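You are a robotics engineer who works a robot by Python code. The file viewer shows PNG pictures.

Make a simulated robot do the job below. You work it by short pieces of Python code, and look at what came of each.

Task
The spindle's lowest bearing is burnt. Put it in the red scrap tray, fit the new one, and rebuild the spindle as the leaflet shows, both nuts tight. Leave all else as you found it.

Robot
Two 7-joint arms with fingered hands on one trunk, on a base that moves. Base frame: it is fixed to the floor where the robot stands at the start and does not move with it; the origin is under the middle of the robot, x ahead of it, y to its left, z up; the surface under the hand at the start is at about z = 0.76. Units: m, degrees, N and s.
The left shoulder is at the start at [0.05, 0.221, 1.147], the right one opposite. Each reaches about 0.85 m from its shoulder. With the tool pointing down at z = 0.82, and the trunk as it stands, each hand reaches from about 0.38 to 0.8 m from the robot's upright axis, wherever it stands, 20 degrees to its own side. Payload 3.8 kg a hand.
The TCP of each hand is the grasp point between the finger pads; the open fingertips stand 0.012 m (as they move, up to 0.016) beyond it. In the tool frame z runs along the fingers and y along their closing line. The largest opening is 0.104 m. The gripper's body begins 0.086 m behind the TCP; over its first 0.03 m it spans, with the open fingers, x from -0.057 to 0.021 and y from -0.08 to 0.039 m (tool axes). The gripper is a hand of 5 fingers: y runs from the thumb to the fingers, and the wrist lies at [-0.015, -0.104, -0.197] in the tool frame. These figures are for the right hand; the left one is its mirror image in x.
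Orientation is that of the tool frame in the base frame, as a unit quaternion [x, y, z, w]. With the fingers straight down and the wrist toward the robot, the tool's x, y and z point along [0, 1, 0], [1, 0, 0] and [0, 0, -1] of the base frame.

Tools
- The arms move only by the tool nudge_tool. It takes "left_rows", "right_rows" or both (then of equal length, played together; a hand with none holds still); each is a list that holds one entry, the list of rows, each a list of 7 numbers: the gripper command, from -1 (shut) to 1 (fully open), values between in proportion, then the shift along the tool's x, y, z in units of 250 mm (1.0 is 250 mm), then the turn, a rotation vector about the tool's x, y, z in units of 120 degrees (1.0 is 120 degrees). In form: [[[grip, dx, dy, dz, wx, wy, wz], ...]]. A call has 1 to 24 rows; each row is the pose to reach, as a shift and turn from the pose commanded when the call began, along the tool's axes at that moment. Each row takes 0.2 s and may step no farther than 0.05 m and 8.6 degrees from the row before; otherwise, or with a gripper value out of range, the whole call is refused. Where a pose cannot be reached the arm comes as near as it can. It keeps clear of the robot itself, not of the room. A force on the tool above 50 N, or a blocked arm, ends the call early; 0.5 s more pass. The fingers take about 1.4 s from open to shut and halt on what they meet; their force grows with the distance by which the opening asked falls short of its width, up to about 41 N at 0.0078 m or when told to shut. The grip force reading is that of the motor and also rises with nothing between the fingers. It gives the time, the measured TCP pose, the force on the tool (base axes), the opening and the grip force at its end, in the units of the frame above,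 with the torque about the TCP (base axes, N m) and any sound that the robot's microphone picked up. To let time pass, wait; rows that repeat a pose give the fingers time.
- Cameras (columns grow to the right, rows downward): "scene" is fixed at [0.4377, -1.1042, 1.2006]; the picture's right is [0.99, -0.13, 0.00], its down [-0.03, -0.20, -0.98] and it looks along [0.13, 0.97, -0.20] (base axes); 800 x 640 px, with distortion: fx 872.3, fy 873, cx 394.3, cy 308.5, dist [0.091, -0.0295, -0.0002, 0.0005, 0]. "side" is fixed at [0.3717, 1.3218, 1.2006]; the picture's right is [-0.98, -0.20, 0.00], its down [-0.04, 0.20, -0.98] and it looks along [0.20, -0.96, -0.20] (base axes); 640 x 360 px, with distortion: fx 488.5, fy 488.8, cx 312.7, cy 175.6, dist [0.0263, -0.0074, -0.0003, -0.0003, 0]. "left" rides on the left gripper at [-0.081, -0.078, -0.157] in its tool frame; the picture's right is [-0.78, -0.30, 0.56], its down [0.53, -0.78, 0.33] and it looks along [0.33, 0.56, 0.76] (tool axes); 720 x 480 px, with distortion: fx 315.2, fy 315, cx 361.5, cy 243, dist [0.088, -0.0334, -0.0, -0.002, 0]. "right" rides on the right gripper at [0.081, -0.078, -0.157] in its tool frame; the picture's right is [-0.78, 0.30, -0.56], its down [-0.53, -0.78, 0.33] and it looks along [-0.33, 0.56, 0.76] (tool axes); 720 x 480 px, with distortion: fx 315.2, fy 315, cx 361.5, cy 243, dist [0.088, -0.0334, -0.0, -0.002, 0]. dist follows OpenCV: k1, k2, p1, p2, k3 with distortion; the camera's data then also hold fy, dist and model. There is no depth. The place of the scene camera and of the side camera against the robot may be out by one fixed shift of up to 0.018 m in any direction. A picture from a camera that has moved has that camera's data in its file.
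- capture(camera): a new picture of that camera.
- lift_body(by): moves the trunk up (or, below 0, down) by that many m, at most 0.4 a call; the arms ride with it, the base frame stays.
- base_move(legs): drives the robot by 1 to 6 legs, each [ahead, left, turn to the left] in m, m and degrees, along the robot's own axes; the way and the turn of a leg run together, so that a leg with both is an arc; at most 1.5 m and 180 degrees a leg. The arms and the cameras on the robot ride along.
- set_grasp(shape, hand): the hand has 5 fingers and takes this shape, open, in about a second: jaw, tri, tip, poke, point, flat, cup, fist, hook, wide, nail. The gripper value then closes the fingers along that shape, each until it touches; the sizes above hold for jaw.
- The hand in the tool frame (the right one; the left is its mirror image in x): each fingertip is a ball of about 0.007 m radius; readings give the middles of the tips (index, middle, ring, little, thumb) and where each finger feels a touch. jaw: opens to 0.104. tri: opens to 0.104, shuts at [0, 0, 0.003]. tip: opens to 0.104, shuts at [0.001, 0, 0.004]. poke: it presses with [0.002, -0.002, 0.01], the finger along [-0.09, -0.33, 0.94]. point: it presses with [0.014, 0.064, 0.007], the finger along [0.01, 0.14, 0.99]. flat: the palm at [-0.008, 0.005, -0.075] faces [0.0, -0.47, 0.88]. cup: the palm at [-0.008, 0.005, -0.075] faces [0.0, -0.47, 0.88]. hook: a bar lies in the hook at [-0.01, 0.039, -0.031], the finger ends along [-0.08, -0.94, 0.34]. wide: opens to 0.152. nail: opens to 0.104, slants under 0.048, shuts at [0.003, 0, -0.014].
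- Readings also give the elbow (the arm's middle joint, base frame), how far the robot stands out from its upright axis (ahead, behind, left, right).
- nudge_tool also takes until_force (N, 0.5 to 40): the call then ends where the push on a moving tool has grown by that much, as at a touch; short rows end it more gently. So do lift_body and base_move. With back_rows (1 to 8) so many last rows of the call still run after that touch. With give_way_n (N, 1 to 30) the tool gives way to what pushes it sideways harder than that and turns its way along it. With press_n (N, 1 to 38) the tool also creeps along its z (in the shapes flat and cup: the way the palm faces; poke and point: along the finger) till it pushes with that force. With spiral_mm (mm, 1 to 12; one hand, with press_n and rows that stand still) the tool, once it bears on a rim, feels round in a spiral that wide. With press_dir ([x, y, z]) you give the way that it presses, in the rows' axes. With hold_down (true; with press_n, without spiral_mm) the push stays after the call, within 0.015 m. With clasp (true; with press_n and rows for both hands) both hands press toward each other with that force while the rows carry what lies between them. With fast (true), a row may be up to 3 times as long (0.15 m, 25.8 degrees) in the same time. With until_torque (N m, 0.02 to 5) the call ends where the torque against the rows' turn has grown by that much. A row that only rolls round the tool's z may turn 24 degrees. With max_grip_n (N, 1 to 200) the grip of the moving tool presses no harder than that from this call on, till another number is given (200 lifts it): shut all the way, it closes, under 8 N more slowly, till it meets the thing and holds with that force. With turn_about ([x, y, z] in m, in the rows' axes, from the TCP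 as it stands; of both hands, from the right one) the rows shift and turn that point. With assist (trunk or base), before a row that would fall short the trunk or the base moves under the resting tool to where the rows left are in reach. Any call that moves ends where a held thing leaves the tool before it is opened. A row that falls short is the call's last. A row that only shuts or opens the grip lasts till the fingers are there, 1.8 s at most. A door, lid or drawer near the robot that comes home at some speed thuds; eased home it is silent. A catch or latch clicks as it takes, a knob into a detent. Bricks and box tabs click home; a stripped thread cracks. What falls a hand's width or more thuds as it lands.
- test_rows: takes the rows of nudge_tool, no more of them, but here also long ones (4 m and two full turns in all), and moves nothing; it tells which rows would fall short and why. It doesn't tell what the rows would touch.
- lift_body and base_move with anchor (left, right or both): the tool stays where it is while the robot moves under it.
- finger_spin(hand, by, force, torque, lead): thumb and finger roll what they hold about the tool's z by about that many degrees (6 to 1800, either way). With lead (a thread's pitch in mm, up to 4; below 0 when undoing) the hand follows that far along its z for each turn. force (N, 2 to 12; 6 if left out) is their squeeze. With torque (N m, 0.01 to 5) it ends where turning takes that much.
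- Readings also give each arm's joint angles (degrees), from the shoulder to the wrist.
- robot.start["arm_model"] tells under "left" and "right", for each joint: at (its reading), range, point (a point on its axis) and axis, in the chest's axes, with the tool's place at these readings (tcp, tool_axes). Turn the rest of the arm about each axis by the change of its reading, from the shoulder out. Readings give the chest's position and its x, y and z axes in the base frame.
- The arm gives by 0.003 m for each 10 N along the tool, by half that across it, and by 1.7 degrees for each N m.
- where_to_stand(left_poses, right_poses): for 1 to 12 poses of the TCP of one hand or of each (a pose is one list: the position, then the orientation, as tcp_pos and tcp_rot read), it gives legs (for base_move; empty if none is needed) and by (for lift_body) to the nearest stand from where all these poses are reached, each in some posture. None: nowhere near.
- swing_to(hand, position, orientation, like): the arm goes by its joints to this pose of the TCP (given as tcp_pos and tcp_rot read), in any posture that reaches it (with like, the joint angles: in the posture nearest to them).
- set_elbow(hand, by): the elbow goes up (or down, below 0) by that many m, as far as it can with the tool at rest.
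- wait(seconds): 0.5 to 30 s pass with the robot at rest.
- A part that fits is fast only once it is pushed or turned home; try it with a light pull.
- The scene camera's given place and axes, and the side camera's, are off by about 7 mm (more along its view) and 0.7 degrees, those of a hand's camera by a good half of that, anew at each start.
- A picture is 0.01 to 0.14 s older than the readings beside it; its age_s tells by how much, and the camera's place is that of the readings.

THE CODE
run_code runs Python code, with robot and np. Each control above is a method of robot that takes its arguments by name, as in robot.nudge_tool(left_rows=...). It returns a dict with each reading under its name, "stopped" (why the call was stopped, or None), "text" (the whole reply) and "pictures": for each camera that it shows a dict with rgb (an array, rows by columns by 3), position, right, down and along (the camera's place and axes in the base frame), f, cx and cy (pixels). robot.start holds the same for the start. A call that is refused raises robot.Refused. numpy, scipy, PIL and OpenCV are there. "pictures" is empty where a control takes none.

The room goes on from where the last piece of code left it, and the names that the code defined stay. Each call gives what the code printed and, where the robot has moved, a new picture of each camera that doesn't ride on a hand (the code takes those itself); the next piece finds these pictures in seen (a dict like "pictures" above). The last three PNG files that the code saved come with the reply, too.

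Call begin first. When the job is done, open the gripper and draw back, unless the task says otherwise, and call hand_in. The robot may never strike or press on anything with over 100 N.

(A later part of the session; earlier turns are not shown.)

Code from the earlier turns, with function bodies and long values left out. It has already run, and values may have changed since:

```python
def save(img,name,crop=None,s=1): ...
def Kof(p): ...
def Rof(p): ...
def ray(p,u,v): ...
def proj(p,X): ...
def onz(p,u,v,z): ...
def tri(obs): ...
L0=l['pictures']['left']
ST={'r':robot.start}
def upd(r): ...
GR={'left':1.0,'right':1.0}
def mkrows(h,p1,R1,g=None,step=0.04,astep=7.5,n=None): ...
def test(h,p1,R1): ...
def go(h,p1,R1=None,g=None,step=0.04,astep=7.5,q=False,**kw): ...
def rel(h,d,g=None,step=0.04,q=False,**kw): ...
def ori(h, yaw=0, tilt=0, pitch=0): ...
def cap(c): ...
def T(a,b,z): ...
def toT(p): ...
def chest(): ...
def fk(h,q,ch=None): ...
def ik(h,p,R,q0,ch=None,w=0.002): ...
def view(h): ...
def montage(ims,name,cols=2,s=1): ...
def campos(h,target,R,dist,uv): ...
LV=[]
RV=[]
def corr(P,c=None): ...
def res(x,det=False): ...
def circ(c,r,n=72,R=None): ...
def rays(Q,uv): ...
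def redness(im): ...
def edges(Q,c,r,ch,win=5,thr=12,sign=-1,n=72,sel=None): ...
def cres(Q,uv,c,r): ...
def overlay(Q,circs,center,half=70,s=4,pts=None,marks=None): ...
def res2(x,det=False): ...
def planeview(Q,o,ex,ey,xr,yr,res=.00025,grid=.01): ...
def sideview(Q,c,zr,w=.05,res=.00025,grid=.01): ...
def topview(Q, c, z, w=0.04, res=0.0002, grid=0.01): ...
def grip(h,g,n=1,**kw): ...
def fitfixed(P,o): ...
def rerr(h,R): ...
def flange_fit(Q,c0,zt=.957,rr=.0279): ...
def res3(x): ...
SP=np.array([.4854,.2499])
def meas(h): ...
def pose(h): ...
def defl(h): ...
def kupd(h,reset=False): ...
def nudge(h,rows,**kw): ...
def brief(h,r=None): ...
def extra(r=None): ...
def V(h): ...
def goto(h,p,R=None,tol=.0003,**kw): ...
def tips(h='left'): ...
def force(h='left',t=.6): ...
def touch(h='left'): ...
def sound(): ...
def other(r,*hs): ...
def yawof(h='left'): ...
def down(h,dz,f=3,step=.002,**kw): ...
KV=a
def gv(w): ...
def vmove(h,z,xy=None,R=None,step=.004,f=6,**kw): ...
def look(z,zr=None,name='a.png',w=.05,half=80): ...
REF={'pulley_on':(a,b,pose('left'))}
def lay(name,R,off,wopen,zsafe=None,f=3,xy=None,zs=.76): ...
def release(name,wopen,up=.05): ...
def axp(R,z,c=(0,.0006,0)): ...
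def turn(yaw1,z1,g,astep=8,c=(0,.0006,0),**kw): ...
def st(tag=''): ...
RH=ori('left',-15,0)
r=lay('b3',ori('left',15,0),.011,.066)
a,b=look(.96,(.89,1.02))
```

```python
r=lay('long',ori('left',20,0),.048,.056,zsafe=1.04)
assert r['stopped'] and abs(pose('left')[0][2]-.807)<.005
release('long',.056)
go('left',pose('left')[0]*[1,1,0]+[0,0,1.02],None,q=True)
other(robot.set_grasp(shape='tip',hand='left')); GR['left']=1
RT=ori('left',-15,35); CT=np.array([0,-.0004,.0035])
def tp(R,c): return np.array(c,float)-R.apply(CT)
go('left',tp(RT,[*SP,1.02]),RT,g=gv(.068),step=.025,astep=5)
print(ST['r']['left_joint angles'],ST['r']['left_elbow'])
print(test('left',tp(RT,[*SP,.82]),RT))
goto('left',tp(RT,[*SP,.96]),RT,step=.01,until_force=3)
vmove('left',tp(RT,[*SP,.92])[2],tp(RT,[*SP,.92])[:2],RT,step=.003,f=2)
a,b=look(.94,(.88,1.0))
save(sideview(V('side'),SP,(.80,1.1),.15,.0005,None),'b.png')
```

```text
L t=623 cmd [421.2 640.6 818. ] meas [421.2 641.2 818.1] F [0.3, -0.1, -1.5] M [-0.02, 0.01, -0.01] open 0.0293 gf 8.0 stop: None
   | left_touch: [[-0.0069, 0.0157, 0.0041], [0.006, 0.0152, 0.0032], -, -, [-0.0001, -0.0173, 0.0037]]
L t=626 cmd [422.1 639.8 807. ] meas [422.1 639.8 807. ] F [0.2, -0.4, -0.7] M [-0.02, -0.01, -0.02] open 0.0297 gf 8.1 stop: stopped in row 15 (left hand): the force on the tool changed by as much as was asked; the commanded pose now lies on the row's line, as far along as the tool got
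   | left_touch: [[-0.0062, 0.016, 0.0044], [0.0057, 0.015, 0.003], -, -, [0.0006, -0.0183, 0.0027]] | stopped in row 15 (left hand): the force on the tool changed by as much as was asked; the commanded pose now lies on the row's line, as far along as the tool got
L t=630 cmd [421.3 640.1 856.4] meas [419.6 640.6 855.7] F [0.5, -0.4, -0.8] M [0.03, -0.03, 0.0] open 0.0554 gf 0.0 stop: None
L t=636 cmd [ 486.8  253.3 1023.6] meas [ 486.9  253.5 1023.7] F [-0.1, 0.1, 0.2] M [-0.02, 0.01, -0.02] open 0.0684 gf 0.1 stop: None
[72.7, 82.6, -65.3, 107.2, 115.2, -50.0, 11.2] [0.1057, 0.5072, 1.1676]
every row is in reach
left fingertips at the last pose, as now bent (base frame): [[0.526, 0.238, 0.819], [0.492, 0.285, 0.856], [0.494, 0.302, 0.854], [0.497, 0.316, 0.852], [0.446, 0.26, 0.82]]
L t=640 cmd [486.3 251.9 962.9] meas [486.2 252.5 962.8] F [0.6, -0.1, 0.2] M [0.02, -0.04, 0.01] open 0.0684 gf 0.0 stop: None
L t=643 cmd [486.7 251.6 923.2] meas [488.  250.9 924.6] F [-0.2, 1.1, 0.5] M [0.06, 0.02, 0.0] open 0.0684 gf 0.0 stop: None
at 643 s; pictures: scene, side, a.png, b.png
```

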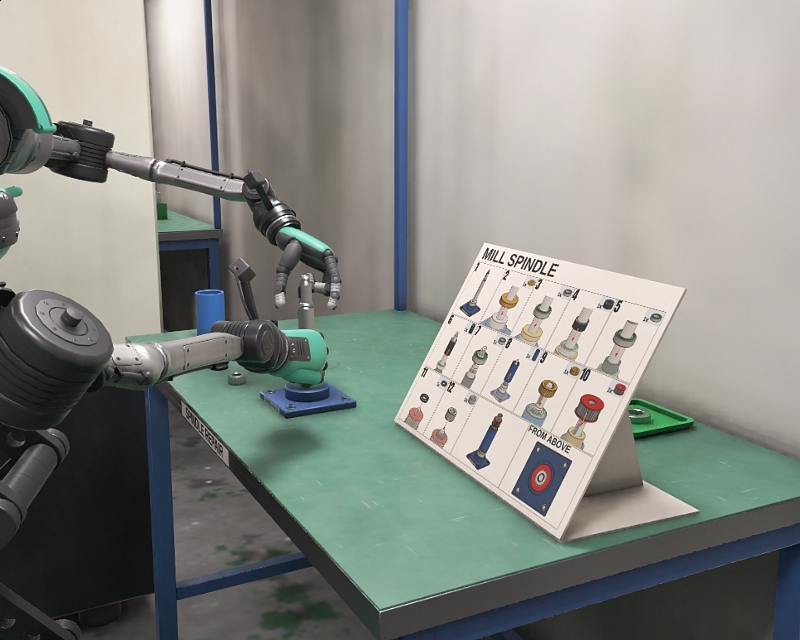

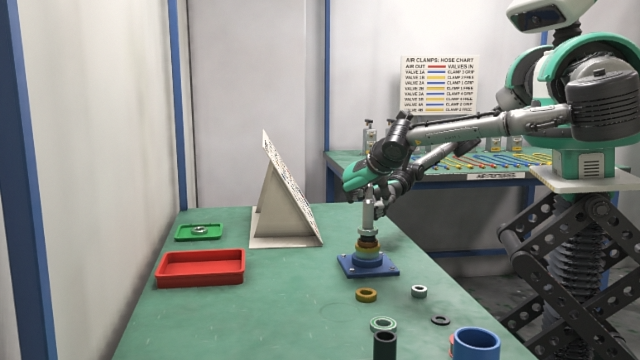

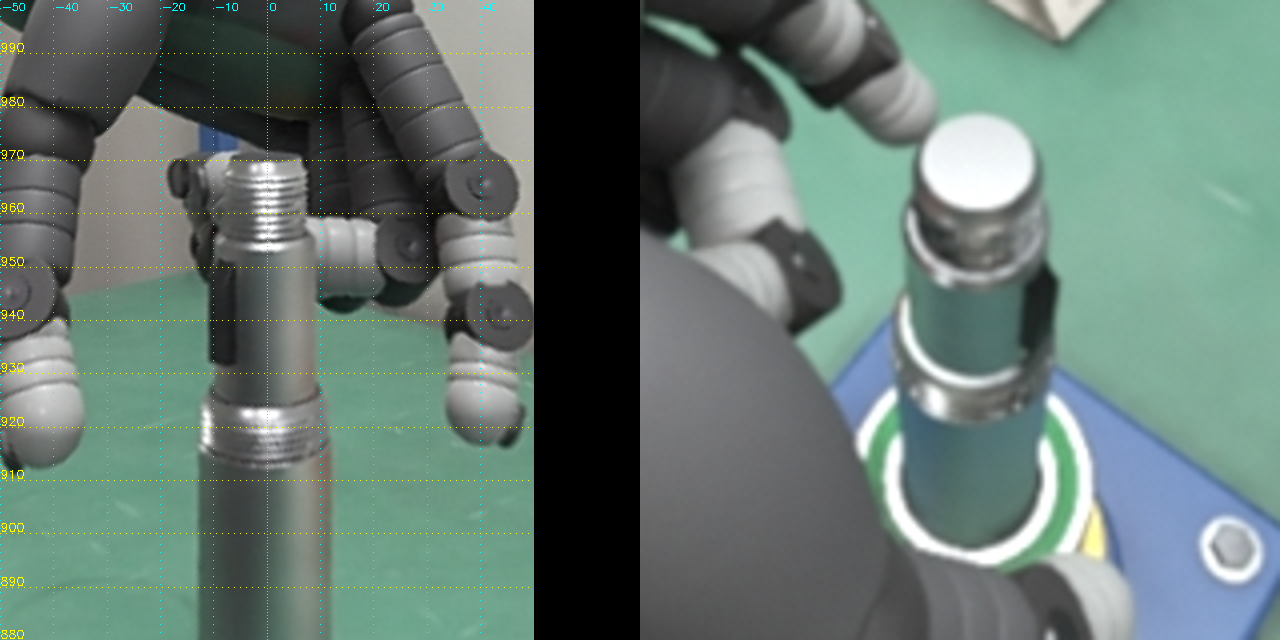

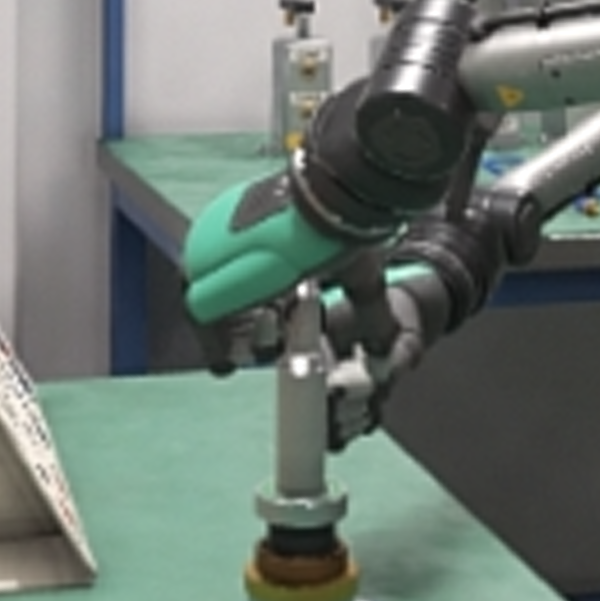

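```python
def tv(z,R=None,c=None,**kw):
    R=RT if R is None else R; p=tp(R,[*(SP if c is None else c),z]); return vmove('left',p[2],p[:2],R,**kw)
tv(.885,step=.003,f=2)
if not ST['r']['stopped']: tv(.85,step=.003,f=2)
assert not ST['r']['stopped']
goto('left',tp(RT,[*SP,.85]),RT)
grip('left',-1,2,max_grip_n=8); brief('left'); extra()
a,b=look(.86,(.80,.92)); REF['b2_on']=(a,b,pose('left'))
```

```text
L t=646 cmd [486.2 251.7 887.6] meas [485.9 251.5 886.7] F [-0.1, -0.2, 0.5] M [0.03, -0.01, 0.02] open 0.0684 gf 0.1 stop: None
L t=648 cmd [486.4 251.7 853.2] meas [486.9 251.4 854.8] F [-0.6, -0.5, -0.2] M [0.01, 0.01, 0.01] open 0.0684 gf 0.0 stop: None
L t=649 cmd [486.1 251.7 852.8] meas [485.  251.4 852.4] F [-0.2, -0.6, -0.3] M [0.01, -0.03, 0.01] open 0.0684 gf 0.0 stop: None
L t=651 cmd [486.  251.6 852.7] meas [485.5 251.3 851.9] F [1.3, -0.3, -0.9] M [-0.01, -0.01, 0.01] open 0.04 gf 8.0 stop: None
   | left_mean force: [0.49, 0.03, -0.18] | left_touch: [[0.0008, 0.0232, 0.0037], -, -, -, [-0.001, -0.0222, 0.0035]] | right_mean force: [0.24, 0.02, 0.23]
at 651 s; pictures: scene, side, a.png
```

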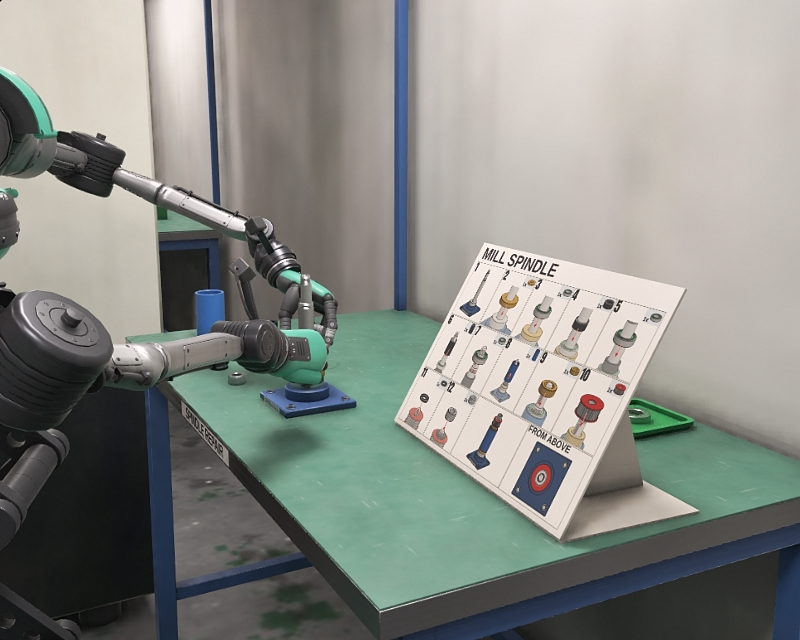

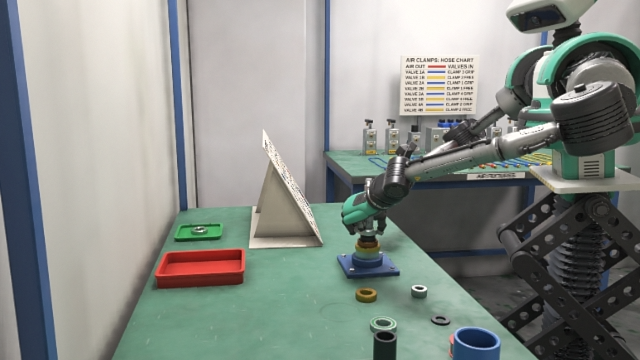

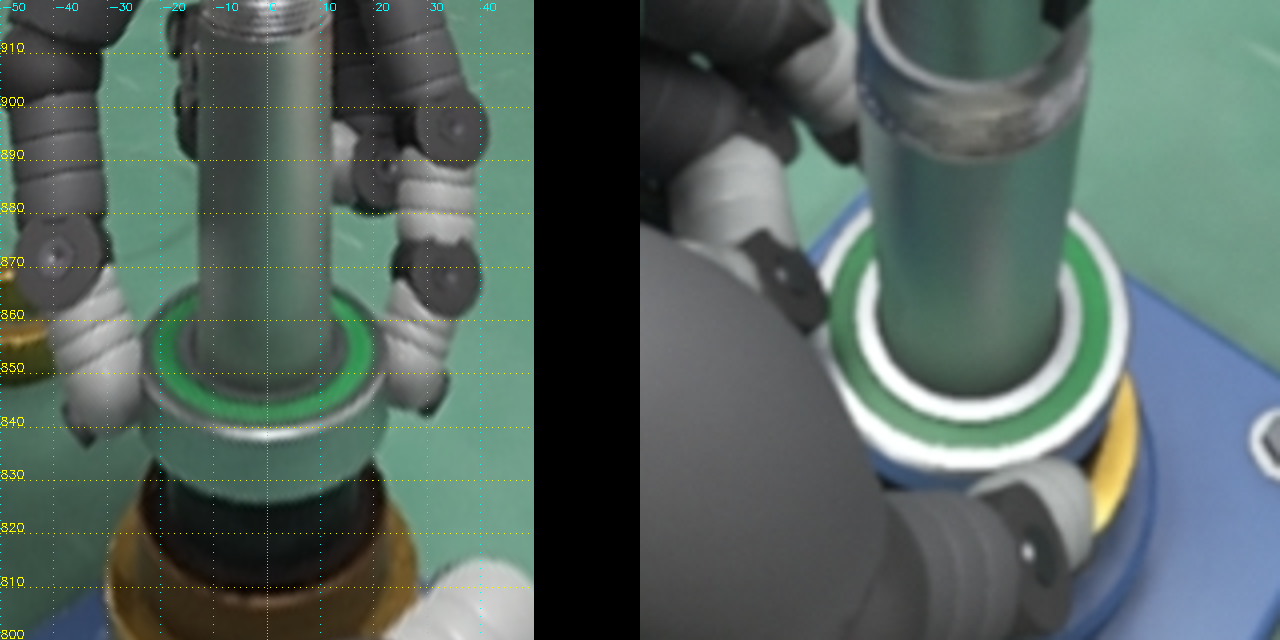

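```python
for z in (.875,.91,.945,.995):
    tv(z,step=.0025,f=4)
    if ST['r']['stopped']: break
print(force(t=1)); extra()
a,b=look(.96,(.89,1.01)); REF['b2_up']=(a,b,pose('left'))
```

```text
L t=654 cmd [486.4 251.6 877.9] meas [487.1 250.7 878.4] F [-0.8, 0.0, -0.8] M [-0.03, -0.01, 0.0] open 0.0394 gf 7.5 stop: None
   | left_touch: [[0.0009, 0.0222, 0.0039], -, -, -, [-0.001, -0.0241, 0.0037]]
L t=657 cmd [486.3 251.7 913. ] meas [485.9 251.2 913.4] F [-1.1, -1.8, -1.8] M [-0.02, 0.01, 0.0] open 0.0392 gf 7.5 stop: None
   | left_touch: [[0.0012, 0.0223, 0.0033], -, -, -, [-0.0003, -0.023, 0.004]]
L t=660 cmd [486.1 251.7 948. ] meas [484.8 251.2 948.8] F [0.2, 0.1, -0.6] M [0.0, -0.02, 0.0] open 0.0389 gf 8.2 stop: None
   | left_touch: [[0.0009, 0.0237, 0.0043], -, -, -, [0.0, -0.023, 0.0028]]
L t=665 cmd [486.3 251.6 998. ] meas [485.9 250.6 998.8] F [0.1, -0.7, -0.4] M [0.0, 0.01, 0.02] open 0.0389 gf 7.9 stop: None
   | left_touch: [[0.0011, 0.0232, 0.0039], -, -, -, [0.0003, -0.0234, 0.0024]]
(array([ 0.9,  0. , -1. ]), array([ 0.  , -0.01, -0.01]))
   | left_mean force: [0.12, 0.02, -1.01] | left_touch: [[0.0008, 0.0227, 0.0044], -, -, -, [-0.0003, -0.0224, 0.003]] | right_mean force: [0.04, -0.08, -0.03]
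at 666 s; pictures: scene, side, a.png
```

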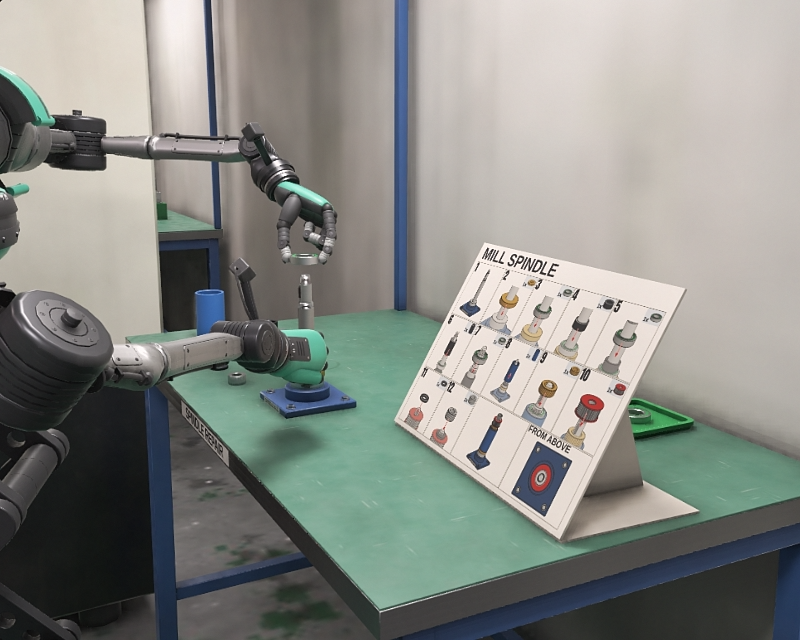

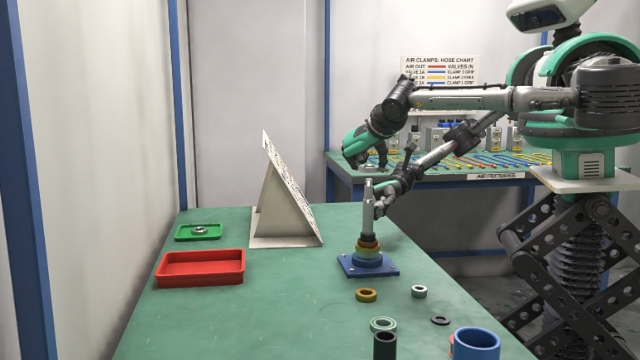

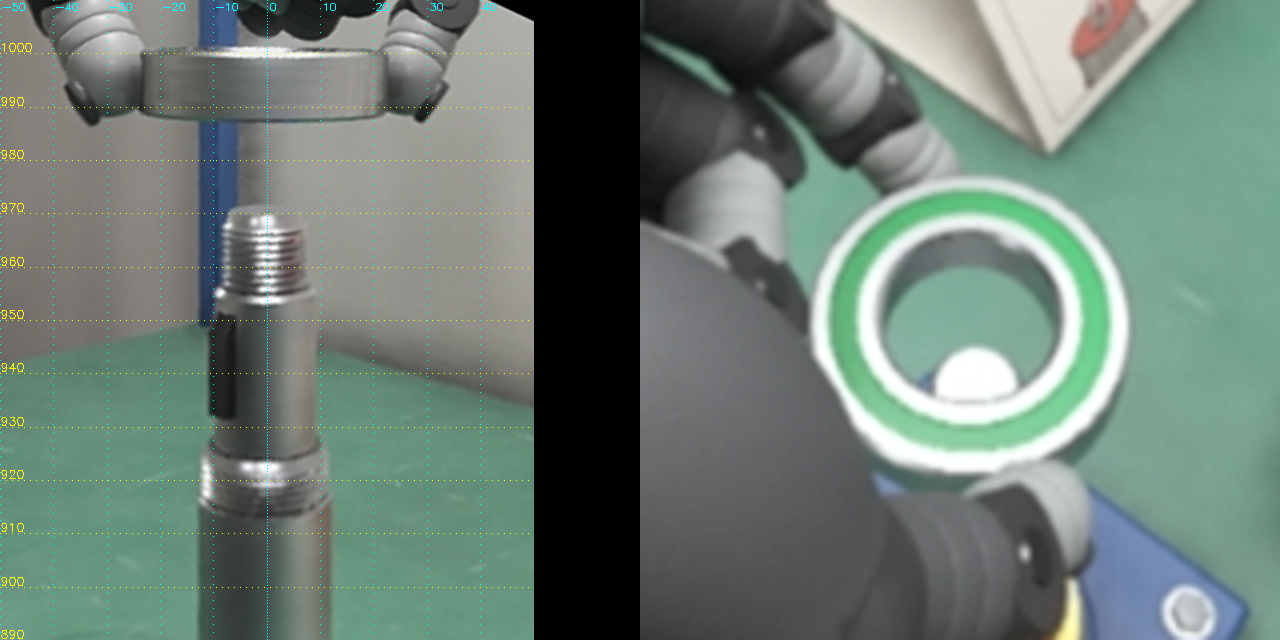

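```python
RL=ori('left',20,35)
r=lay('b2',RL,.010,.068,zsafe=1.01)
assert r['stopped'] and abs(pose('left')[0][2]-.77)<.005
release('b2',.068)
go('left',pose('left')[0]*[1,1,0]+[0,0,1.02],None,g=gv(.058),q=True)
go('left',tp(RT,[*SP,1.02]),RT,step=.025,astep=5,q=True)
goto('left',tp(RT,[*SP,.96]),RT,step=.01)
for z in (.90,.86,.8365):
    tv(z,step=.004,f=2.5)
    assert not ST['r']['stopped']
goto('left',tp(RT,[*SP,.8365]),RT)
grip('left',-1,2,max_grip_n=7); brief('left'); extra()
a,b=look(.85,(.79,.91)); REF['short_on']=(a,b,pose('left'))
```

```text
L t=672 cmd [580.9 464.5 780.2] meas [580.6 464.6 780.6] F [-0.4, -0.6, -1.1] M [0.04, -0.02, 0.01] open 0.0407 gf 8.2 stop: None
   | left_touch: [[0.0003, 0.0215, 0.0048], -, -, -, [-0.0011, -0.0243, 0.003]]
L t=675 cmd [580.4 464.6 771.3] meas [580.4 464.6 771.3] F [0.6, 0.2, 1.5] M [-0.01, -0.03, 0.02] open 0.0391 gf 7.9 stop: stopped in row 12 (left hand): the force on the tool changed by as much as was asked; the commanded pose now lies on the row's line, as far along as the tool got
   | left_touch: [[0.0017, 0.0221, 0.0051], -, -, -, [-0.0009, -0.0253, 0.0039]] | stopped in row 12 (left hand): the force on the tool changed by as much as was asked; the commanded pose now lies on the row's line, as far along as the tool got
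L t=678 cmd [580.4 464.7 822. ] meas [580.5 465.3 823.5] F [0.6, 0.1, -0.5] M [0.0, -0.01, 0.0] open 0.0699 gf 0.0 stop: None
L t=684 cmd [486.4 251.8 962.9] meas [486.7 252.  962.8] F [0.5, 0.0, -0.7] M [0.0, 0.02, 0.01] open 0.0579 gf 0.1 stop: None
L t=688 cmd [486.  251.8 902.7] meas [484.8 252.1 902.2] F [-0.1, -0.1, 0.4] M [0.01, 0.01, 0.0] open 0.0579 gf 0.1 stop: None
L t=690 cmd [486.3 251.9 863. ] meas [486.2 252.9 863.4] F [-0.1, 0.4, 0.0] M [0.02, -0.02, -0.01] open 0.0579 gf 0.1 stop: None
L t=692 cmd [486.4 251.6 839.2] meas [486.6 251.1 838.5] F [0.4, -0.7, -1.0] M [0.0, 0.01, -0.01] open 0.0579 gf 0.1 stop: None
L t=692 cmd [486.3 251.7 839.4] meas [486.6 251.1 838.8] F [-0.7, 0.3, -0.4] M [-0.04, 0.01, -0.02] open 0.0579 gf 0.1 stop: None
L t=695 cmd [486.6 251.7 839.4] meas [488.5 251.3 839.5] F [1.0, -0.4, 1.6] M [-0.01, -0.08, -0.01] open 0.0282 gf 6.9 stop: None
   | left_mean force: [0.71, -0.49, 0.26] | left_touch: [[0.0023, 0.0182, 0.0065], -, -, -, [-0.0008, -0.0175, 0.0031]] | right_mean force: [-0.12, -0.18, -0.02]
at 695 s; pictures: scene, side, a.png
```

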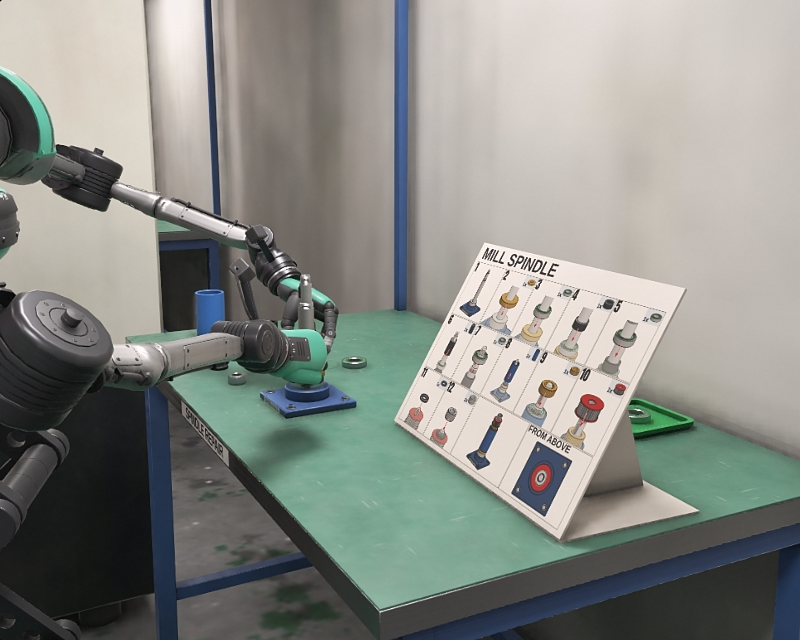

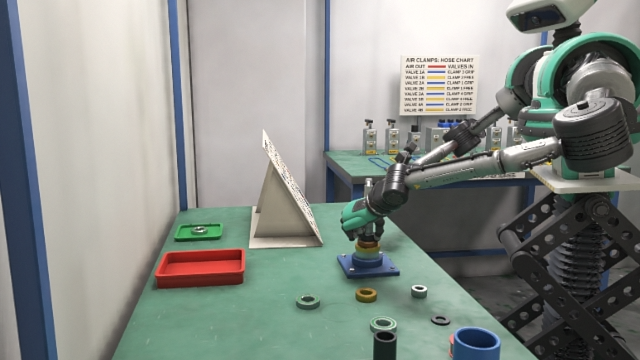

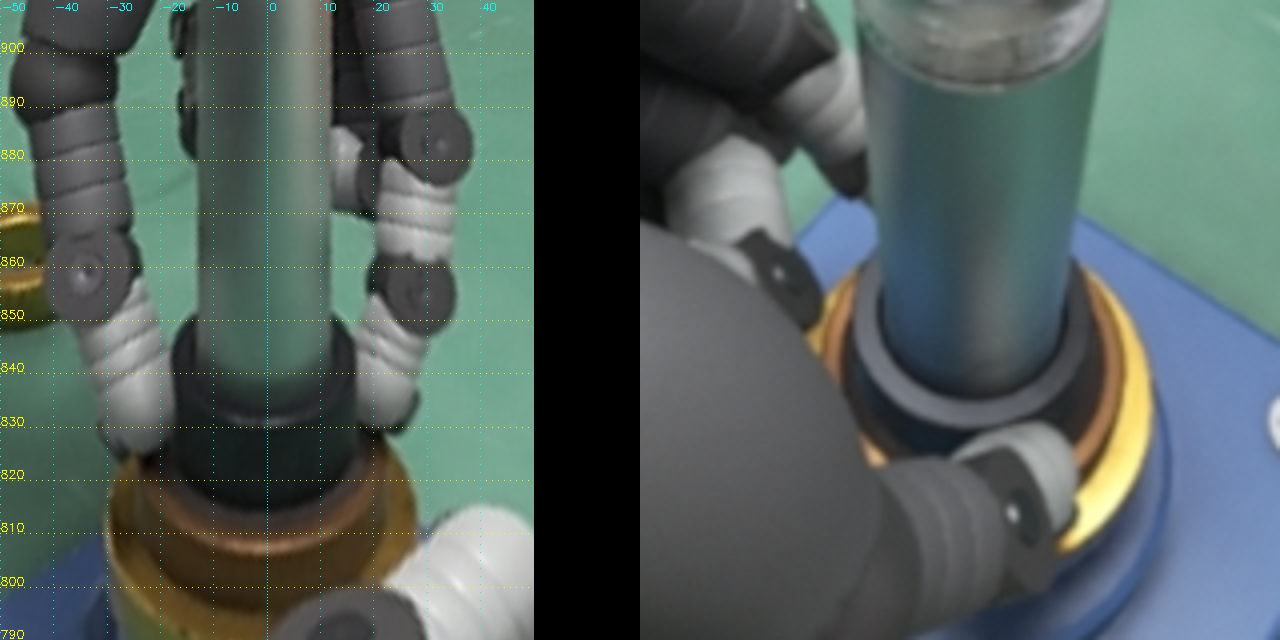

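```python
for z in (.86,.90,.945,.997):
    tv(z,step=.0025,f=4)
    assert not ST['r']['stopped']
print(force(t=1)); extra()
a,b=look(.96,(.89,1.01)); REF['short_up']=(a,b,pose('left'))
r=lay('short',ori('left',25,35),.013,.058,zsafe=1.015)
print(ST['r']['left_joint angles'])
save(overlay(V('left'),[],pose('left')[0],100,3),'b.png')
```

```text
L t=697 cmd [486.3 251.8 862.8] meas [486.2 251.7 861.6] F [1.5, -1.5, -1.5] M [-0.03, -0.03, 0.02] open 0.0285 gf 6.6 stop: None
   | left_touch: [[0.0013, 0.0157, 0.0041], -, -, -, [-0.0005, -0.0182, 0.0025]]
L t=701 cmd [486.4 251.7 902.9] meas [487.  251.5 903. ] F [1.0, -0.4, 0.4] M [0.02, -0.02, 0.01] open 0.0287 gf 7.3 stop: None
   | left_touch: [[0.0, 0.0159, 0.0042], -, -, -, [-0.0011, -0.0183, 0.0032]]
L t=705 cmd [486.2 251.9 947.9] meas [485.5 252.6 947.8] F [-0.4, 0.0, -0.4] M [-0.02, -0.02, 0.02] open 0.0287 gf 7.4 stop: None
   | left_touch: [[0.0002, 0.0157, 0.0035], -, -, -, [-0.0004, -0.0182, 0.0023]]
L t=709 cmd [ 486.4  251.9 1000.1] meas [ 487.1  252.8 1001.2] F [0.2, 0.3, -0.4] M [0.04, -0.02, 0.03] open 0.0267 gf 7.1 stop: None
   | left_touch: [[0.0015, 0.0158, 0.0032], -, -, -, [-0.0007, -0.0175, 0.003]]
(array([-0.1,  0.2, -1.2]), array([-0.02,  0.02,  0.04]))
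   | left_mean force: [0.09, 0.09, -0.57] | left_touch: [[0.0001, 0.0152, 0.0036], -, -, -, [-0.0002, -0.0174, 0.0024]] | right_mean force: [0.23, 0.0, -0.25]
   (filter reset, off by [ 0.3 -2.1 -3.4] 0.5 )
L t=718 cmd [533.4 596.3 783.4] meas [534.1 597.  784.5] F [0.0, 0.4, 0.1] M [-0.02, -0.01, -0.01] open 0.0281 gf 6.4 stop: None
   | left_touch: [[0.0014, 0.0153, 0.0045], -, -, -, [0.0001, -0.0181, 0.003]]
L t=722 cmd [532.5 598.7 771.6] meas [532.5 598.7 771.6] F [0.2, 0.8, 1.3] M [0.01, 0.0, 0.01] open 0.0265 gf 6.7 stop: stopped in row 16 (left hand): the force on the tool changed by as much as was asked; the commanded pose now lies on the row's line, as far along as the tool got
   | left_touch: [[0.001, 0.0154, 0.0043], -, -, -, [0.001, -0.0199, 0.0042]] | stopped in row 16 (left hand): the force on the tool changed by as much as was asked; the commanded pose now lies on the row's line, as far along as the tool got
[47.6, 53.6, -41.2, 19.9, 129.5, -49.2, -36.1]
at 722 s; pictures: scene, side, a.png, b.png
```

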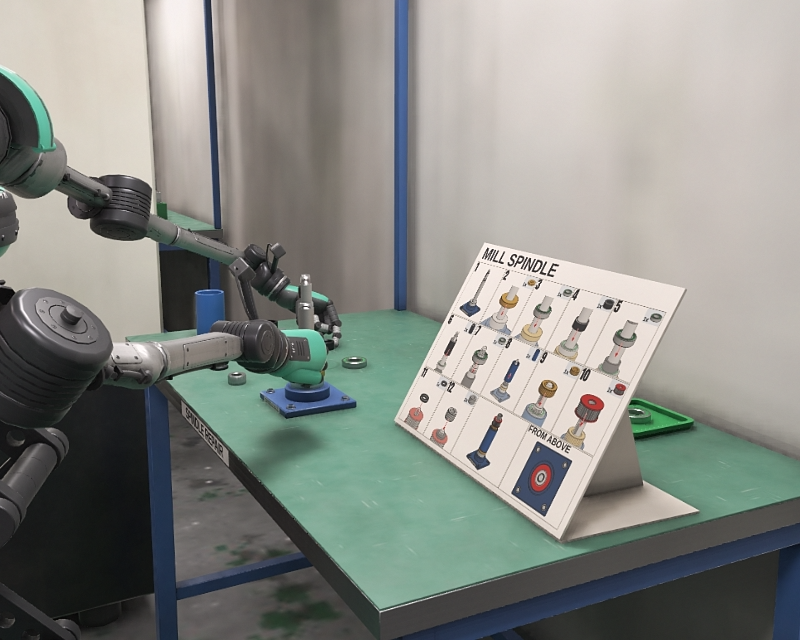

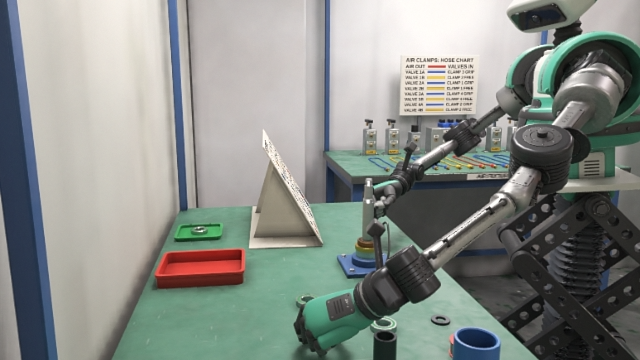

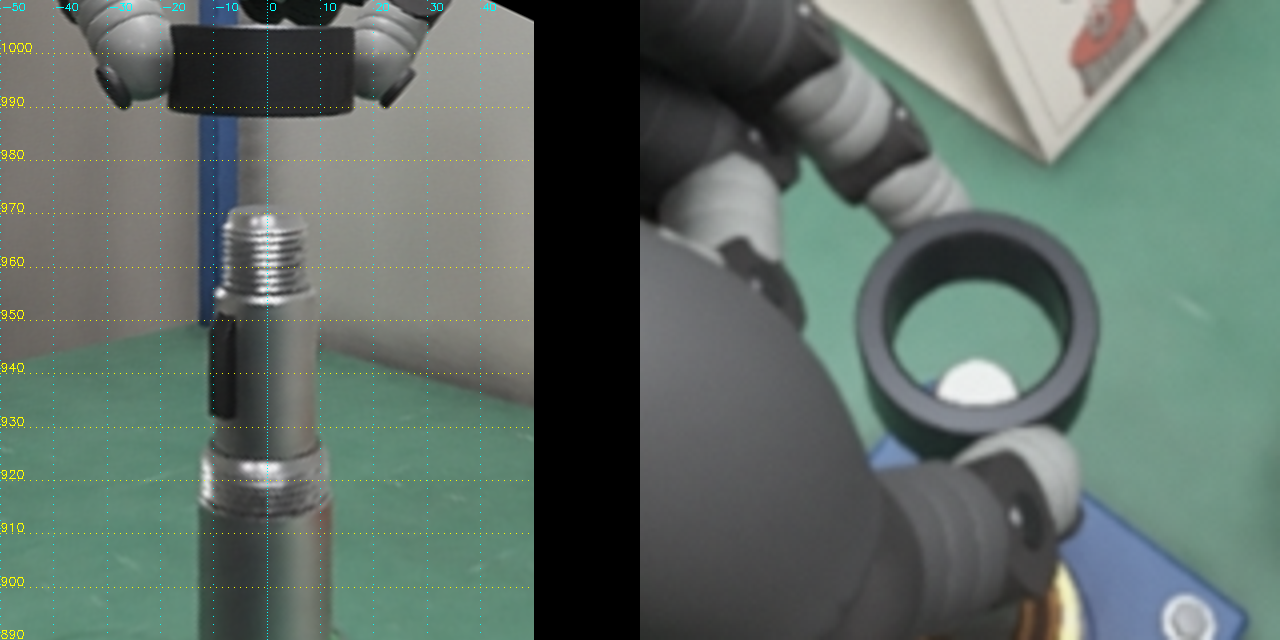

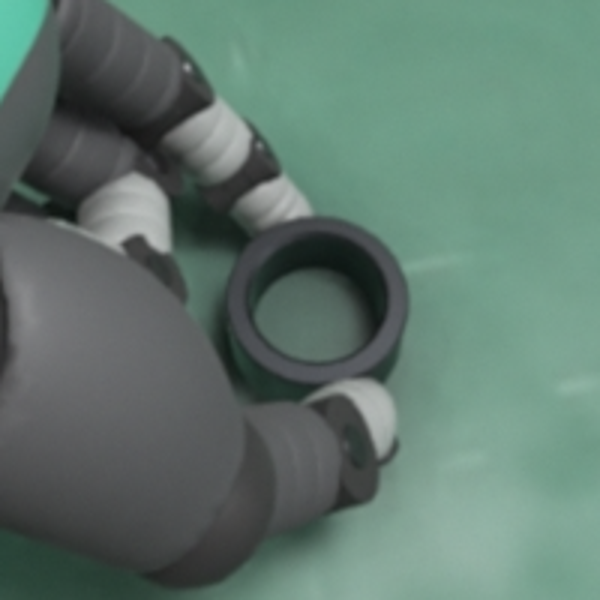

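```python
release('short',.058)
go('left',pose('left')[0]*[1,1,0]+[0,0,1.02],None,g=gv(.068),q=True)
go('left',tp(RT,[*SP,1.02]),RT,step=.025,astep=5,q=True)
goto('left',tp(RT,[*SP,.96]),RT,step=.01)
for z in (.90,.85,.8225):
    tv(z,step=.004,f=2.5)
    assert not ST['r']['stopped']
goto('left',tp(RT,[*SP,.8225]),RT)
grip('left',-1,2,max_grip_n=8); brief('left'); extra()
a,b=look(.84,(.78,.90)); REF['burnt_on']=(a,b,pose('left'))
```

```text
L t=725 cmd [532.6 598.8 821.4] meas [532.6 598.8 821.2] F [0.1, 0.1, 0.2] M [-0.02, -0.01, 0.0] open 0.0573 gf 0.1 stop: None
   (filter reset, off by [ 3.4 -4.2  0.9] 0.2 )
L t=733 cmd [485.8 252.1 962.4] meas [484.  253.3 960.7] F [0.7, -0.2, 0.2] M [0.01, -0.02, -0.01] open 0.0663 gf 0.1 stop: None
L t=736 cmd [486.1 251.4 903. ] meas [485.2 250.3 903.5] F [-0.3, 0.2, -0.1] M [0.0, -0.01, 0.02] open 0.0663 gf 0.0 stop: None
L t=739 cmd [486.1 251.9 852.9] meas [485.1 252.6 852.9] F [-0.5, -0.3, -0.3] M [-0.03, -0.04, -0.03] open 0.0663 gf 0.1 stop: None
L t=741 cmd [486.5 251.8 825.2] meas [487.2 252.  824.4] F [0.9, 0.3, 0.5] M [-0.06, 0.01, -0.05] open 0.0663 gf 0.1 stop: None
L t=742 cmd [486.4 251.8 825.3] meas [487.2 252.  824.9] F [-0.4, 0.4, -0.1] M [0.0, 0.0, 0.0] open 0.0663 gf 0.1 stop: None
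L t=744 cmd [486.4 251.7 825.3] meas [485.8 251.3 825.7] F [1.6, -0.4, 1.1] M [0.02, 0.02, 0.01] open 0.0416 gf 8.5 stop: None
   | left_mean force: [0.22, 0.19, 0.6] | left_touch: [[0.0011, 0.0231, 0.0034], -, -, -, [-0.0001, -0.0239, 0.0035]] | right_mean force: [0.09, -0.13, 0.17]
at 743 s; pictures: scene, side, a.png
```

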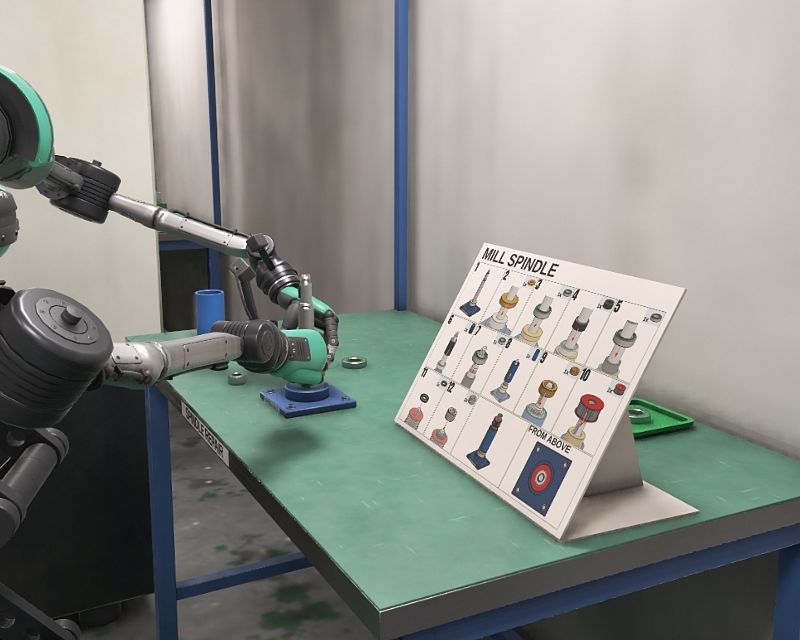

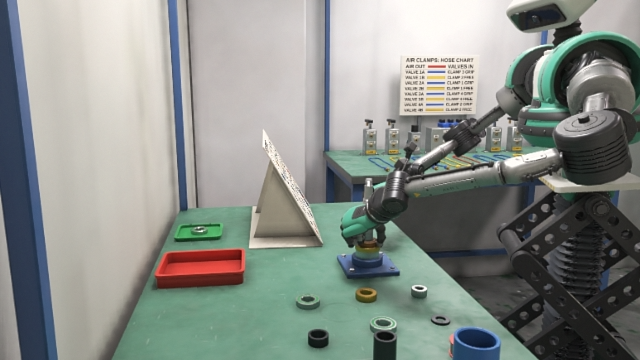

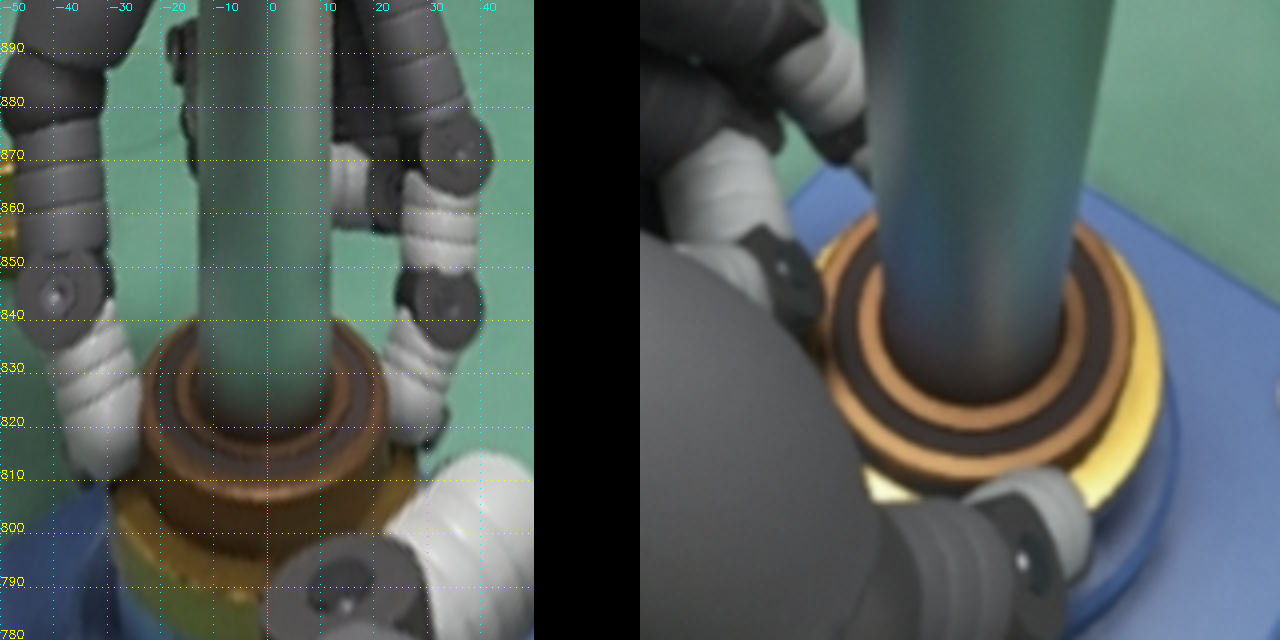

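```python
for z in (.845,.89,.94,.995):
    tv(z,step=.0025,f=4)
    assert not ST['r']['stopped']
print(force(t=1)); extra()
a,b=look(.9,(.78,1.01)); REF['burnt_up']=(a,b,pose('left'))
rel('left',[0,0,.04],step=.015)
obs=[(corr(LV[0]),(476,5)),(corr(LV[1]),(315.5,142)),(corr(LV[3]),(303.5,82)),(corr(LV[4]),(406,96)),(corr(LV[5]),(537,96)),(corr(L0),(506.5,54)),(KV,(425.5,49.5))]
NB,e=tri([(P,*uv) for P,uv in obs[1:]]); print('new bearing',NB,toT(NB),e)
RC={}
RC['fr']=tri([(corr(LV[0]),443,118),(corr(LV[5]),460,160),(corr(RV[2]),339,119),(corr(RV[0]),265,96),(corr(RV[3]),406,154)])
RC['fl']=tri([(corr(LV[0]),393,180),(corr(LV[5]),379,189),(corr(RV[2]),249,110),(corr(RV[0]),162,52),(corr(RV[3]),326,131)])
RC['bl']=tri([(corr(LV[0]),336,145),(corr(LV[5]),351,120),(corr(RV[2]),270,55),(corr(RV[3]),370,75)])
RC['br']=tri([(corr(LV[0]),382,86),(corr(LV[5]),421,104),(corr(RV[2]),343,60),(corr(RV[0]),279,30),(corr(RV[3]),443,87)])
for k,v in RC.items(): print(k,v[0],toT(v[0]),np.round(v[1],4))
RTRAY=np.mean([v[0] for v in RC.values()],0); print(RTRAY,toT(RTRAY))
print(ST['r']['stands out'],ST['r']['chest position'],ST['r']['trunk travel left (down, up)'])
for yaw,tilt in ((0,20),(20,20),(20,0)):
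    print(test('left',[*RTRAY[:2],.785],ori('left',yaw,tilt)))
```

```text
L t=746 cmd [486.3 251.7 847.8] meas [486.3 251.5 847.2] F [-0.4, 0.3, -0.8] M [0.0, 0.01, 0.0] open 0.0409 gf 7.8 stop: None
   | left_touch: [[0.0008, 0.0223, 0.0028], -, -, -, [-0.0015, -0.0236, 0.0029]]
L t=750 cmd [486.3 251.8 893. ] meas [486.3 252.3 893.6] F [0.3, -0.3, -1.2] M [-0.02, -0.02, -0.04] open 0.0399 gf 8.2 stop: None
   | left_touch: [[-0.0004, 0.0223, 0.0046], -, -, -, [-0.0016, -0.0244, 0.0036]]
L t=754 cmd [486.2 251.5 942.6] meas [485.3 250.3 940.7] F [0.4, -0.4, -0.7] M [0.0, 0.0, -0.01] open 0.0401 gf 8.1 stop: None
   | left_touch: [[0.0004, 0.0224, 0.0038], -, -, -, [-0.0009, -0.024, 0.0029]]
L t=759 cmd [486.2 251.7 998. ] meas [485.5 251.7 998.8] F [0.0, -0.4, -0.8] M [0.0, 0.02, -0.02] open 0.0401 gf 8.3 stop: None
   | left_touch: [[0.0002, 0.0224, 0.0043], -, -, -, [-0.0006, -0.0235, 0.0024]]
(array([-0.7,  0. , -0.8]), array([-0.01, -0.02, -0.03]))
   | left_mean force: [-0.04, -0.16, -0.85] | left_touch: [[-0.0003, 0.022, 0.0034], -, -, -, [-0.0009, -0.0236, 0.0027]] | right_mean force: [0.04, 0.08, 0.35]
L t=762 cmd [ 486.3  251.7 1038.2] meas [ 486.8  251.2 1039.2] F [-1.0, 0.2, -1.3] M [0.0, -0.02, 0.0] open 0.0408 gf 7.7 stop: None
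   | left_touch: [[0.0003, 0.0215, 0.0041], -, -, -, [-0.001, -0.0233, 0.0026]]
new bearing [0.9716 0.0973 0.7742] [0.5814 0.2814 0.7742] [0.00124039576049271, 0.002619698997492152, 0.0012536894047505528, 0.0021505440601284147, 0.0018539725027073347, 0.0012758754242609097]
fr [0.7861 0.2637 0.7884] [0.464  0.5012 0.7884] [0.012  0.0047 0.0078 0.0049 0.0012]
fl [0.7303 0.3937 0.7896] [0.4561 0.6425 0.7896] [0.0081 0.005  0.0041 0.0027 0.003 ]
bl [0.8942 0.4542 0.7982] [0.6307 0.6432 0.7982] [0.0045 0.0079 0.0023 0.0031]
br [0.9307 0.3178 0.807 ] [0.6184 0.5026 0.807 ] [0.007  0.0029 0.0059 0.0048 0.0072]
[0.8353 0.3573 0.7958] [0.5423 0.5724 0.7958]
[0.544, 0.319, 0.573, 0.398] [0.0014, 0.0001, 1.1849] [-0.259, 0.197]
left hand would fall short: row 8, 9, 10, 11, 12 (row 8: the arm is stretched; short by 0.016 m and 1.0 degrees; no clear posture reaches the last pose from here; it does with the base 0.1 m ahead and 0.0 to the left and the trunk moved by -0.15; with assist the robot looks for a place from which the rows are in reach)
left fingertips at the last pose, as now bent (base frame): [[0.862, 0.357, 0.781], [0.833, 0.386, 0.838], [0.83, 0.404, 0.838], [0.83, 0.417, 0.838], [0.806, 0.356, 0.783]]
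left hand would fall short: row 9, 10, 11, 12 (row 9: the arm is stretched; short by 0.017 m and 1.0 degrees; the last pose is in reach with the trunk moved by -0.2 m; with assist the robot looks for a place from which the rows are in reach)
left fingertips at the last pose, as now bent (base frame): [[0.861, 0.366, 0.781], [0.824, 0.384, 0.838], [0.815, 0.399, 0.838], [0.81, 0.411, 0.838], [0.809, 0.346, 0.783]]
left hand would fall short: row 9, 10, 11, 12 (row 9: the arm is stretched; short by 0.012 m and 1.0 degrees; the last pose is in reach with the trunk moved by -0.2 m; with assist the robot looks for a place from which the rows are in reach)
left fingertips at the last pose, as now bent (base frame): [[0.861, 0.367, 0.781], [0.83, 0.366, 0.844], [0.822, 0.38, 0.85], [0.818, 0.391, 0.855], [0.808, 0.347, 0.782]]
at 762 s; pictures: scene, side, a.png
```

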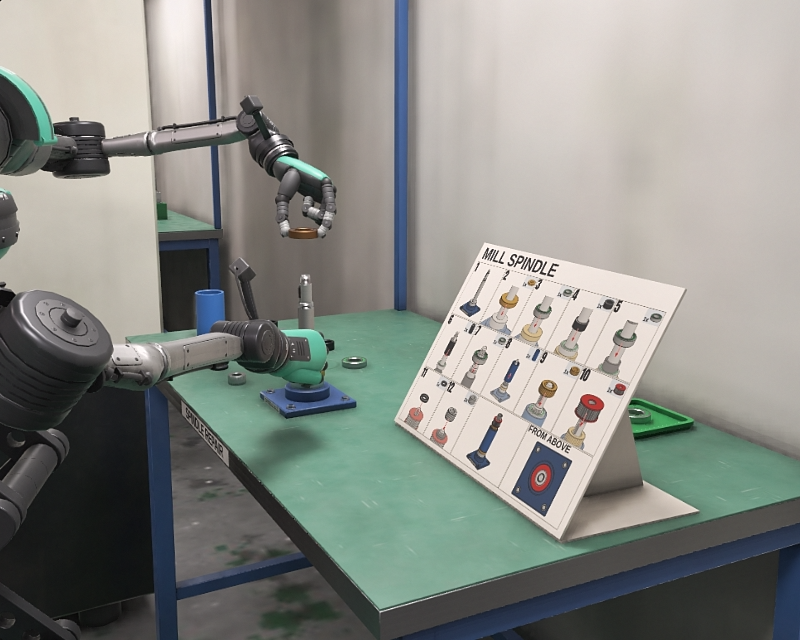

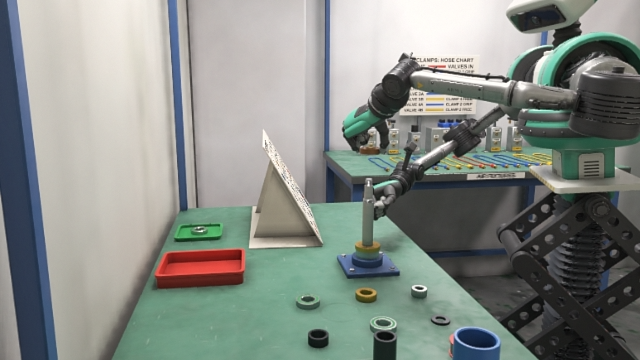

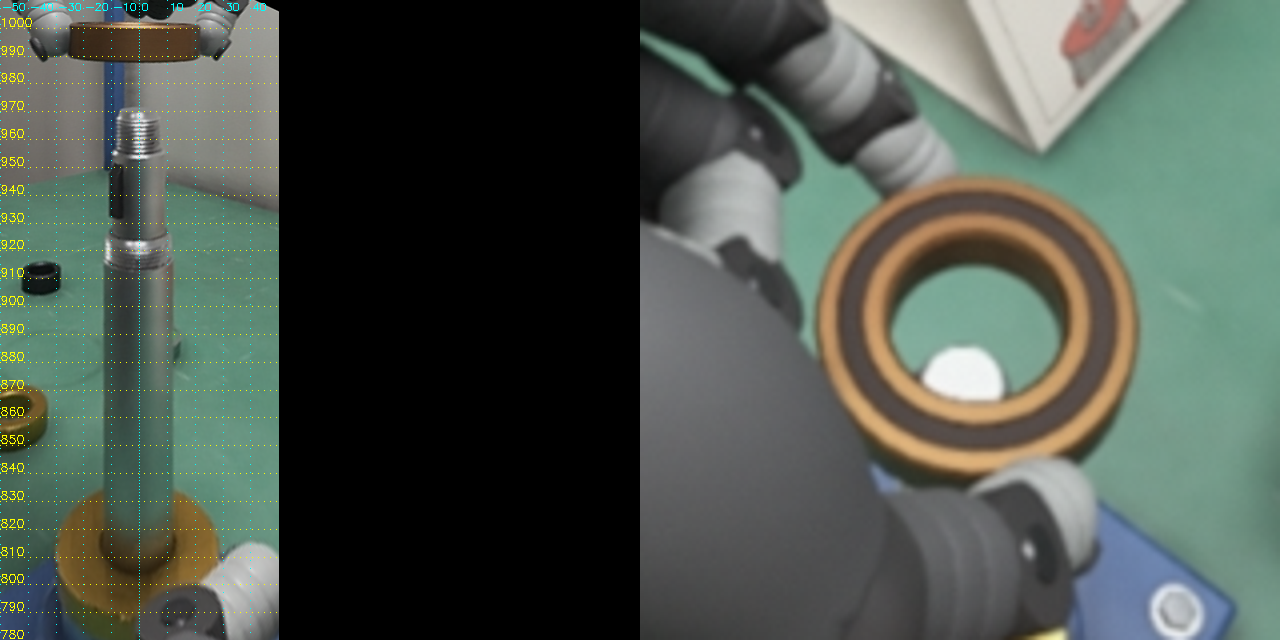

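```python
def P7(p,R): return [float(x) for x in list(p)+list(R.as_quat())]
def wts(h,poses):
    r=robot.where_to_stand(**{h+'_poses':[P7(*x) for x in poses]}); return r['text'].replace('\n',' | ')
print('red',wts('left',[([*RTRAY[:2],.78],ori('left',10,35)),([*RTRAY[:2],.9],ori('left',10,35))]))
for h in ('left','right'):
    for yaw in (-70,-40,-10,20,60,110,140):
        print(h,yaw,wts(h,[([*NB[:2],.777],ori(h,yaw,0)),([*NB[:2],.85],ori(h,yaw,0))]))
Dc=V('side'); save(Dc['rgb'],'a.png',(160,60,640,360),3)
for uv in [(327,152),(352,178),(560,172),(620,170)]: print(uv,toT(onz(Dc,*uv,.76)))
```

```text
red legs: [[0.15, 0.075, 0.0]] | by: -0.2
left -70 legs: [[0.975, -0.525, 0.0], [0.0, 0.0, 15.0]] | by: -0.1
left -40 legs: [[0.225, -0.15, 0.0], [0.0, 0.0, -30.0]] | by: -0.2
left -10 legs: [[0.225, -0.15, 0.0], [0.0, 0.0, -15.0]] | by: -0.2
left 20 legs: [[0.225, -0.15, 0.0], [0.0, 0.0, -15.0]] | by: -0.2
left 60 legs: [[0.225, -0.15, 0.0], [0.0, 0.0, -30.0]] | by: -0.2
left 110 legs: [[0.975, -0.525, 0.0]] | by: 0.0
left 140 legs: [[0.975, -0.525, 0.0]] | by: 0.0
right -70 legs: [[0.225, -0.15, 0.0], [0.0, 0.0, 90.0]] | by: -0.2
right -40 legs: [[0.15, 0.0, 0.0], [0.0, 0.0, 60.0]] | by: -0.2
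right -10 legs: [[0.15, 0.0, 0.0], [0.0, 0.0, 60.0]] | by: -0.2
right 20 legs: [[0.15, 0.0, 0.0], [0.0, 0.0, 60.0]] | by: -0.2
right 60 legs: [[0.225, -0.15, 0.0], [0.0, 0.0, 60.0]] | by: -0.2
right 110 legs: [[0.225, -0.15, 0.0], [0.0, 0.0, 60.0]] | by: -0.2
right 140 legs: [[0.975, -0.6, 0.0], [0.0, 0.0, 90.0]] | by: -0.2
(327, 152) [-0.0318 -1.1536  0.76  ]
(352, 178) [-0.0122 -0.4023  0.76  ]
(560, 172) [-0.9708 -0.3796  0.76  ]
(620, 170) [-1.267  -0.3785  0.76  ]
at 762 s; pictures: scene, side, a.png
```

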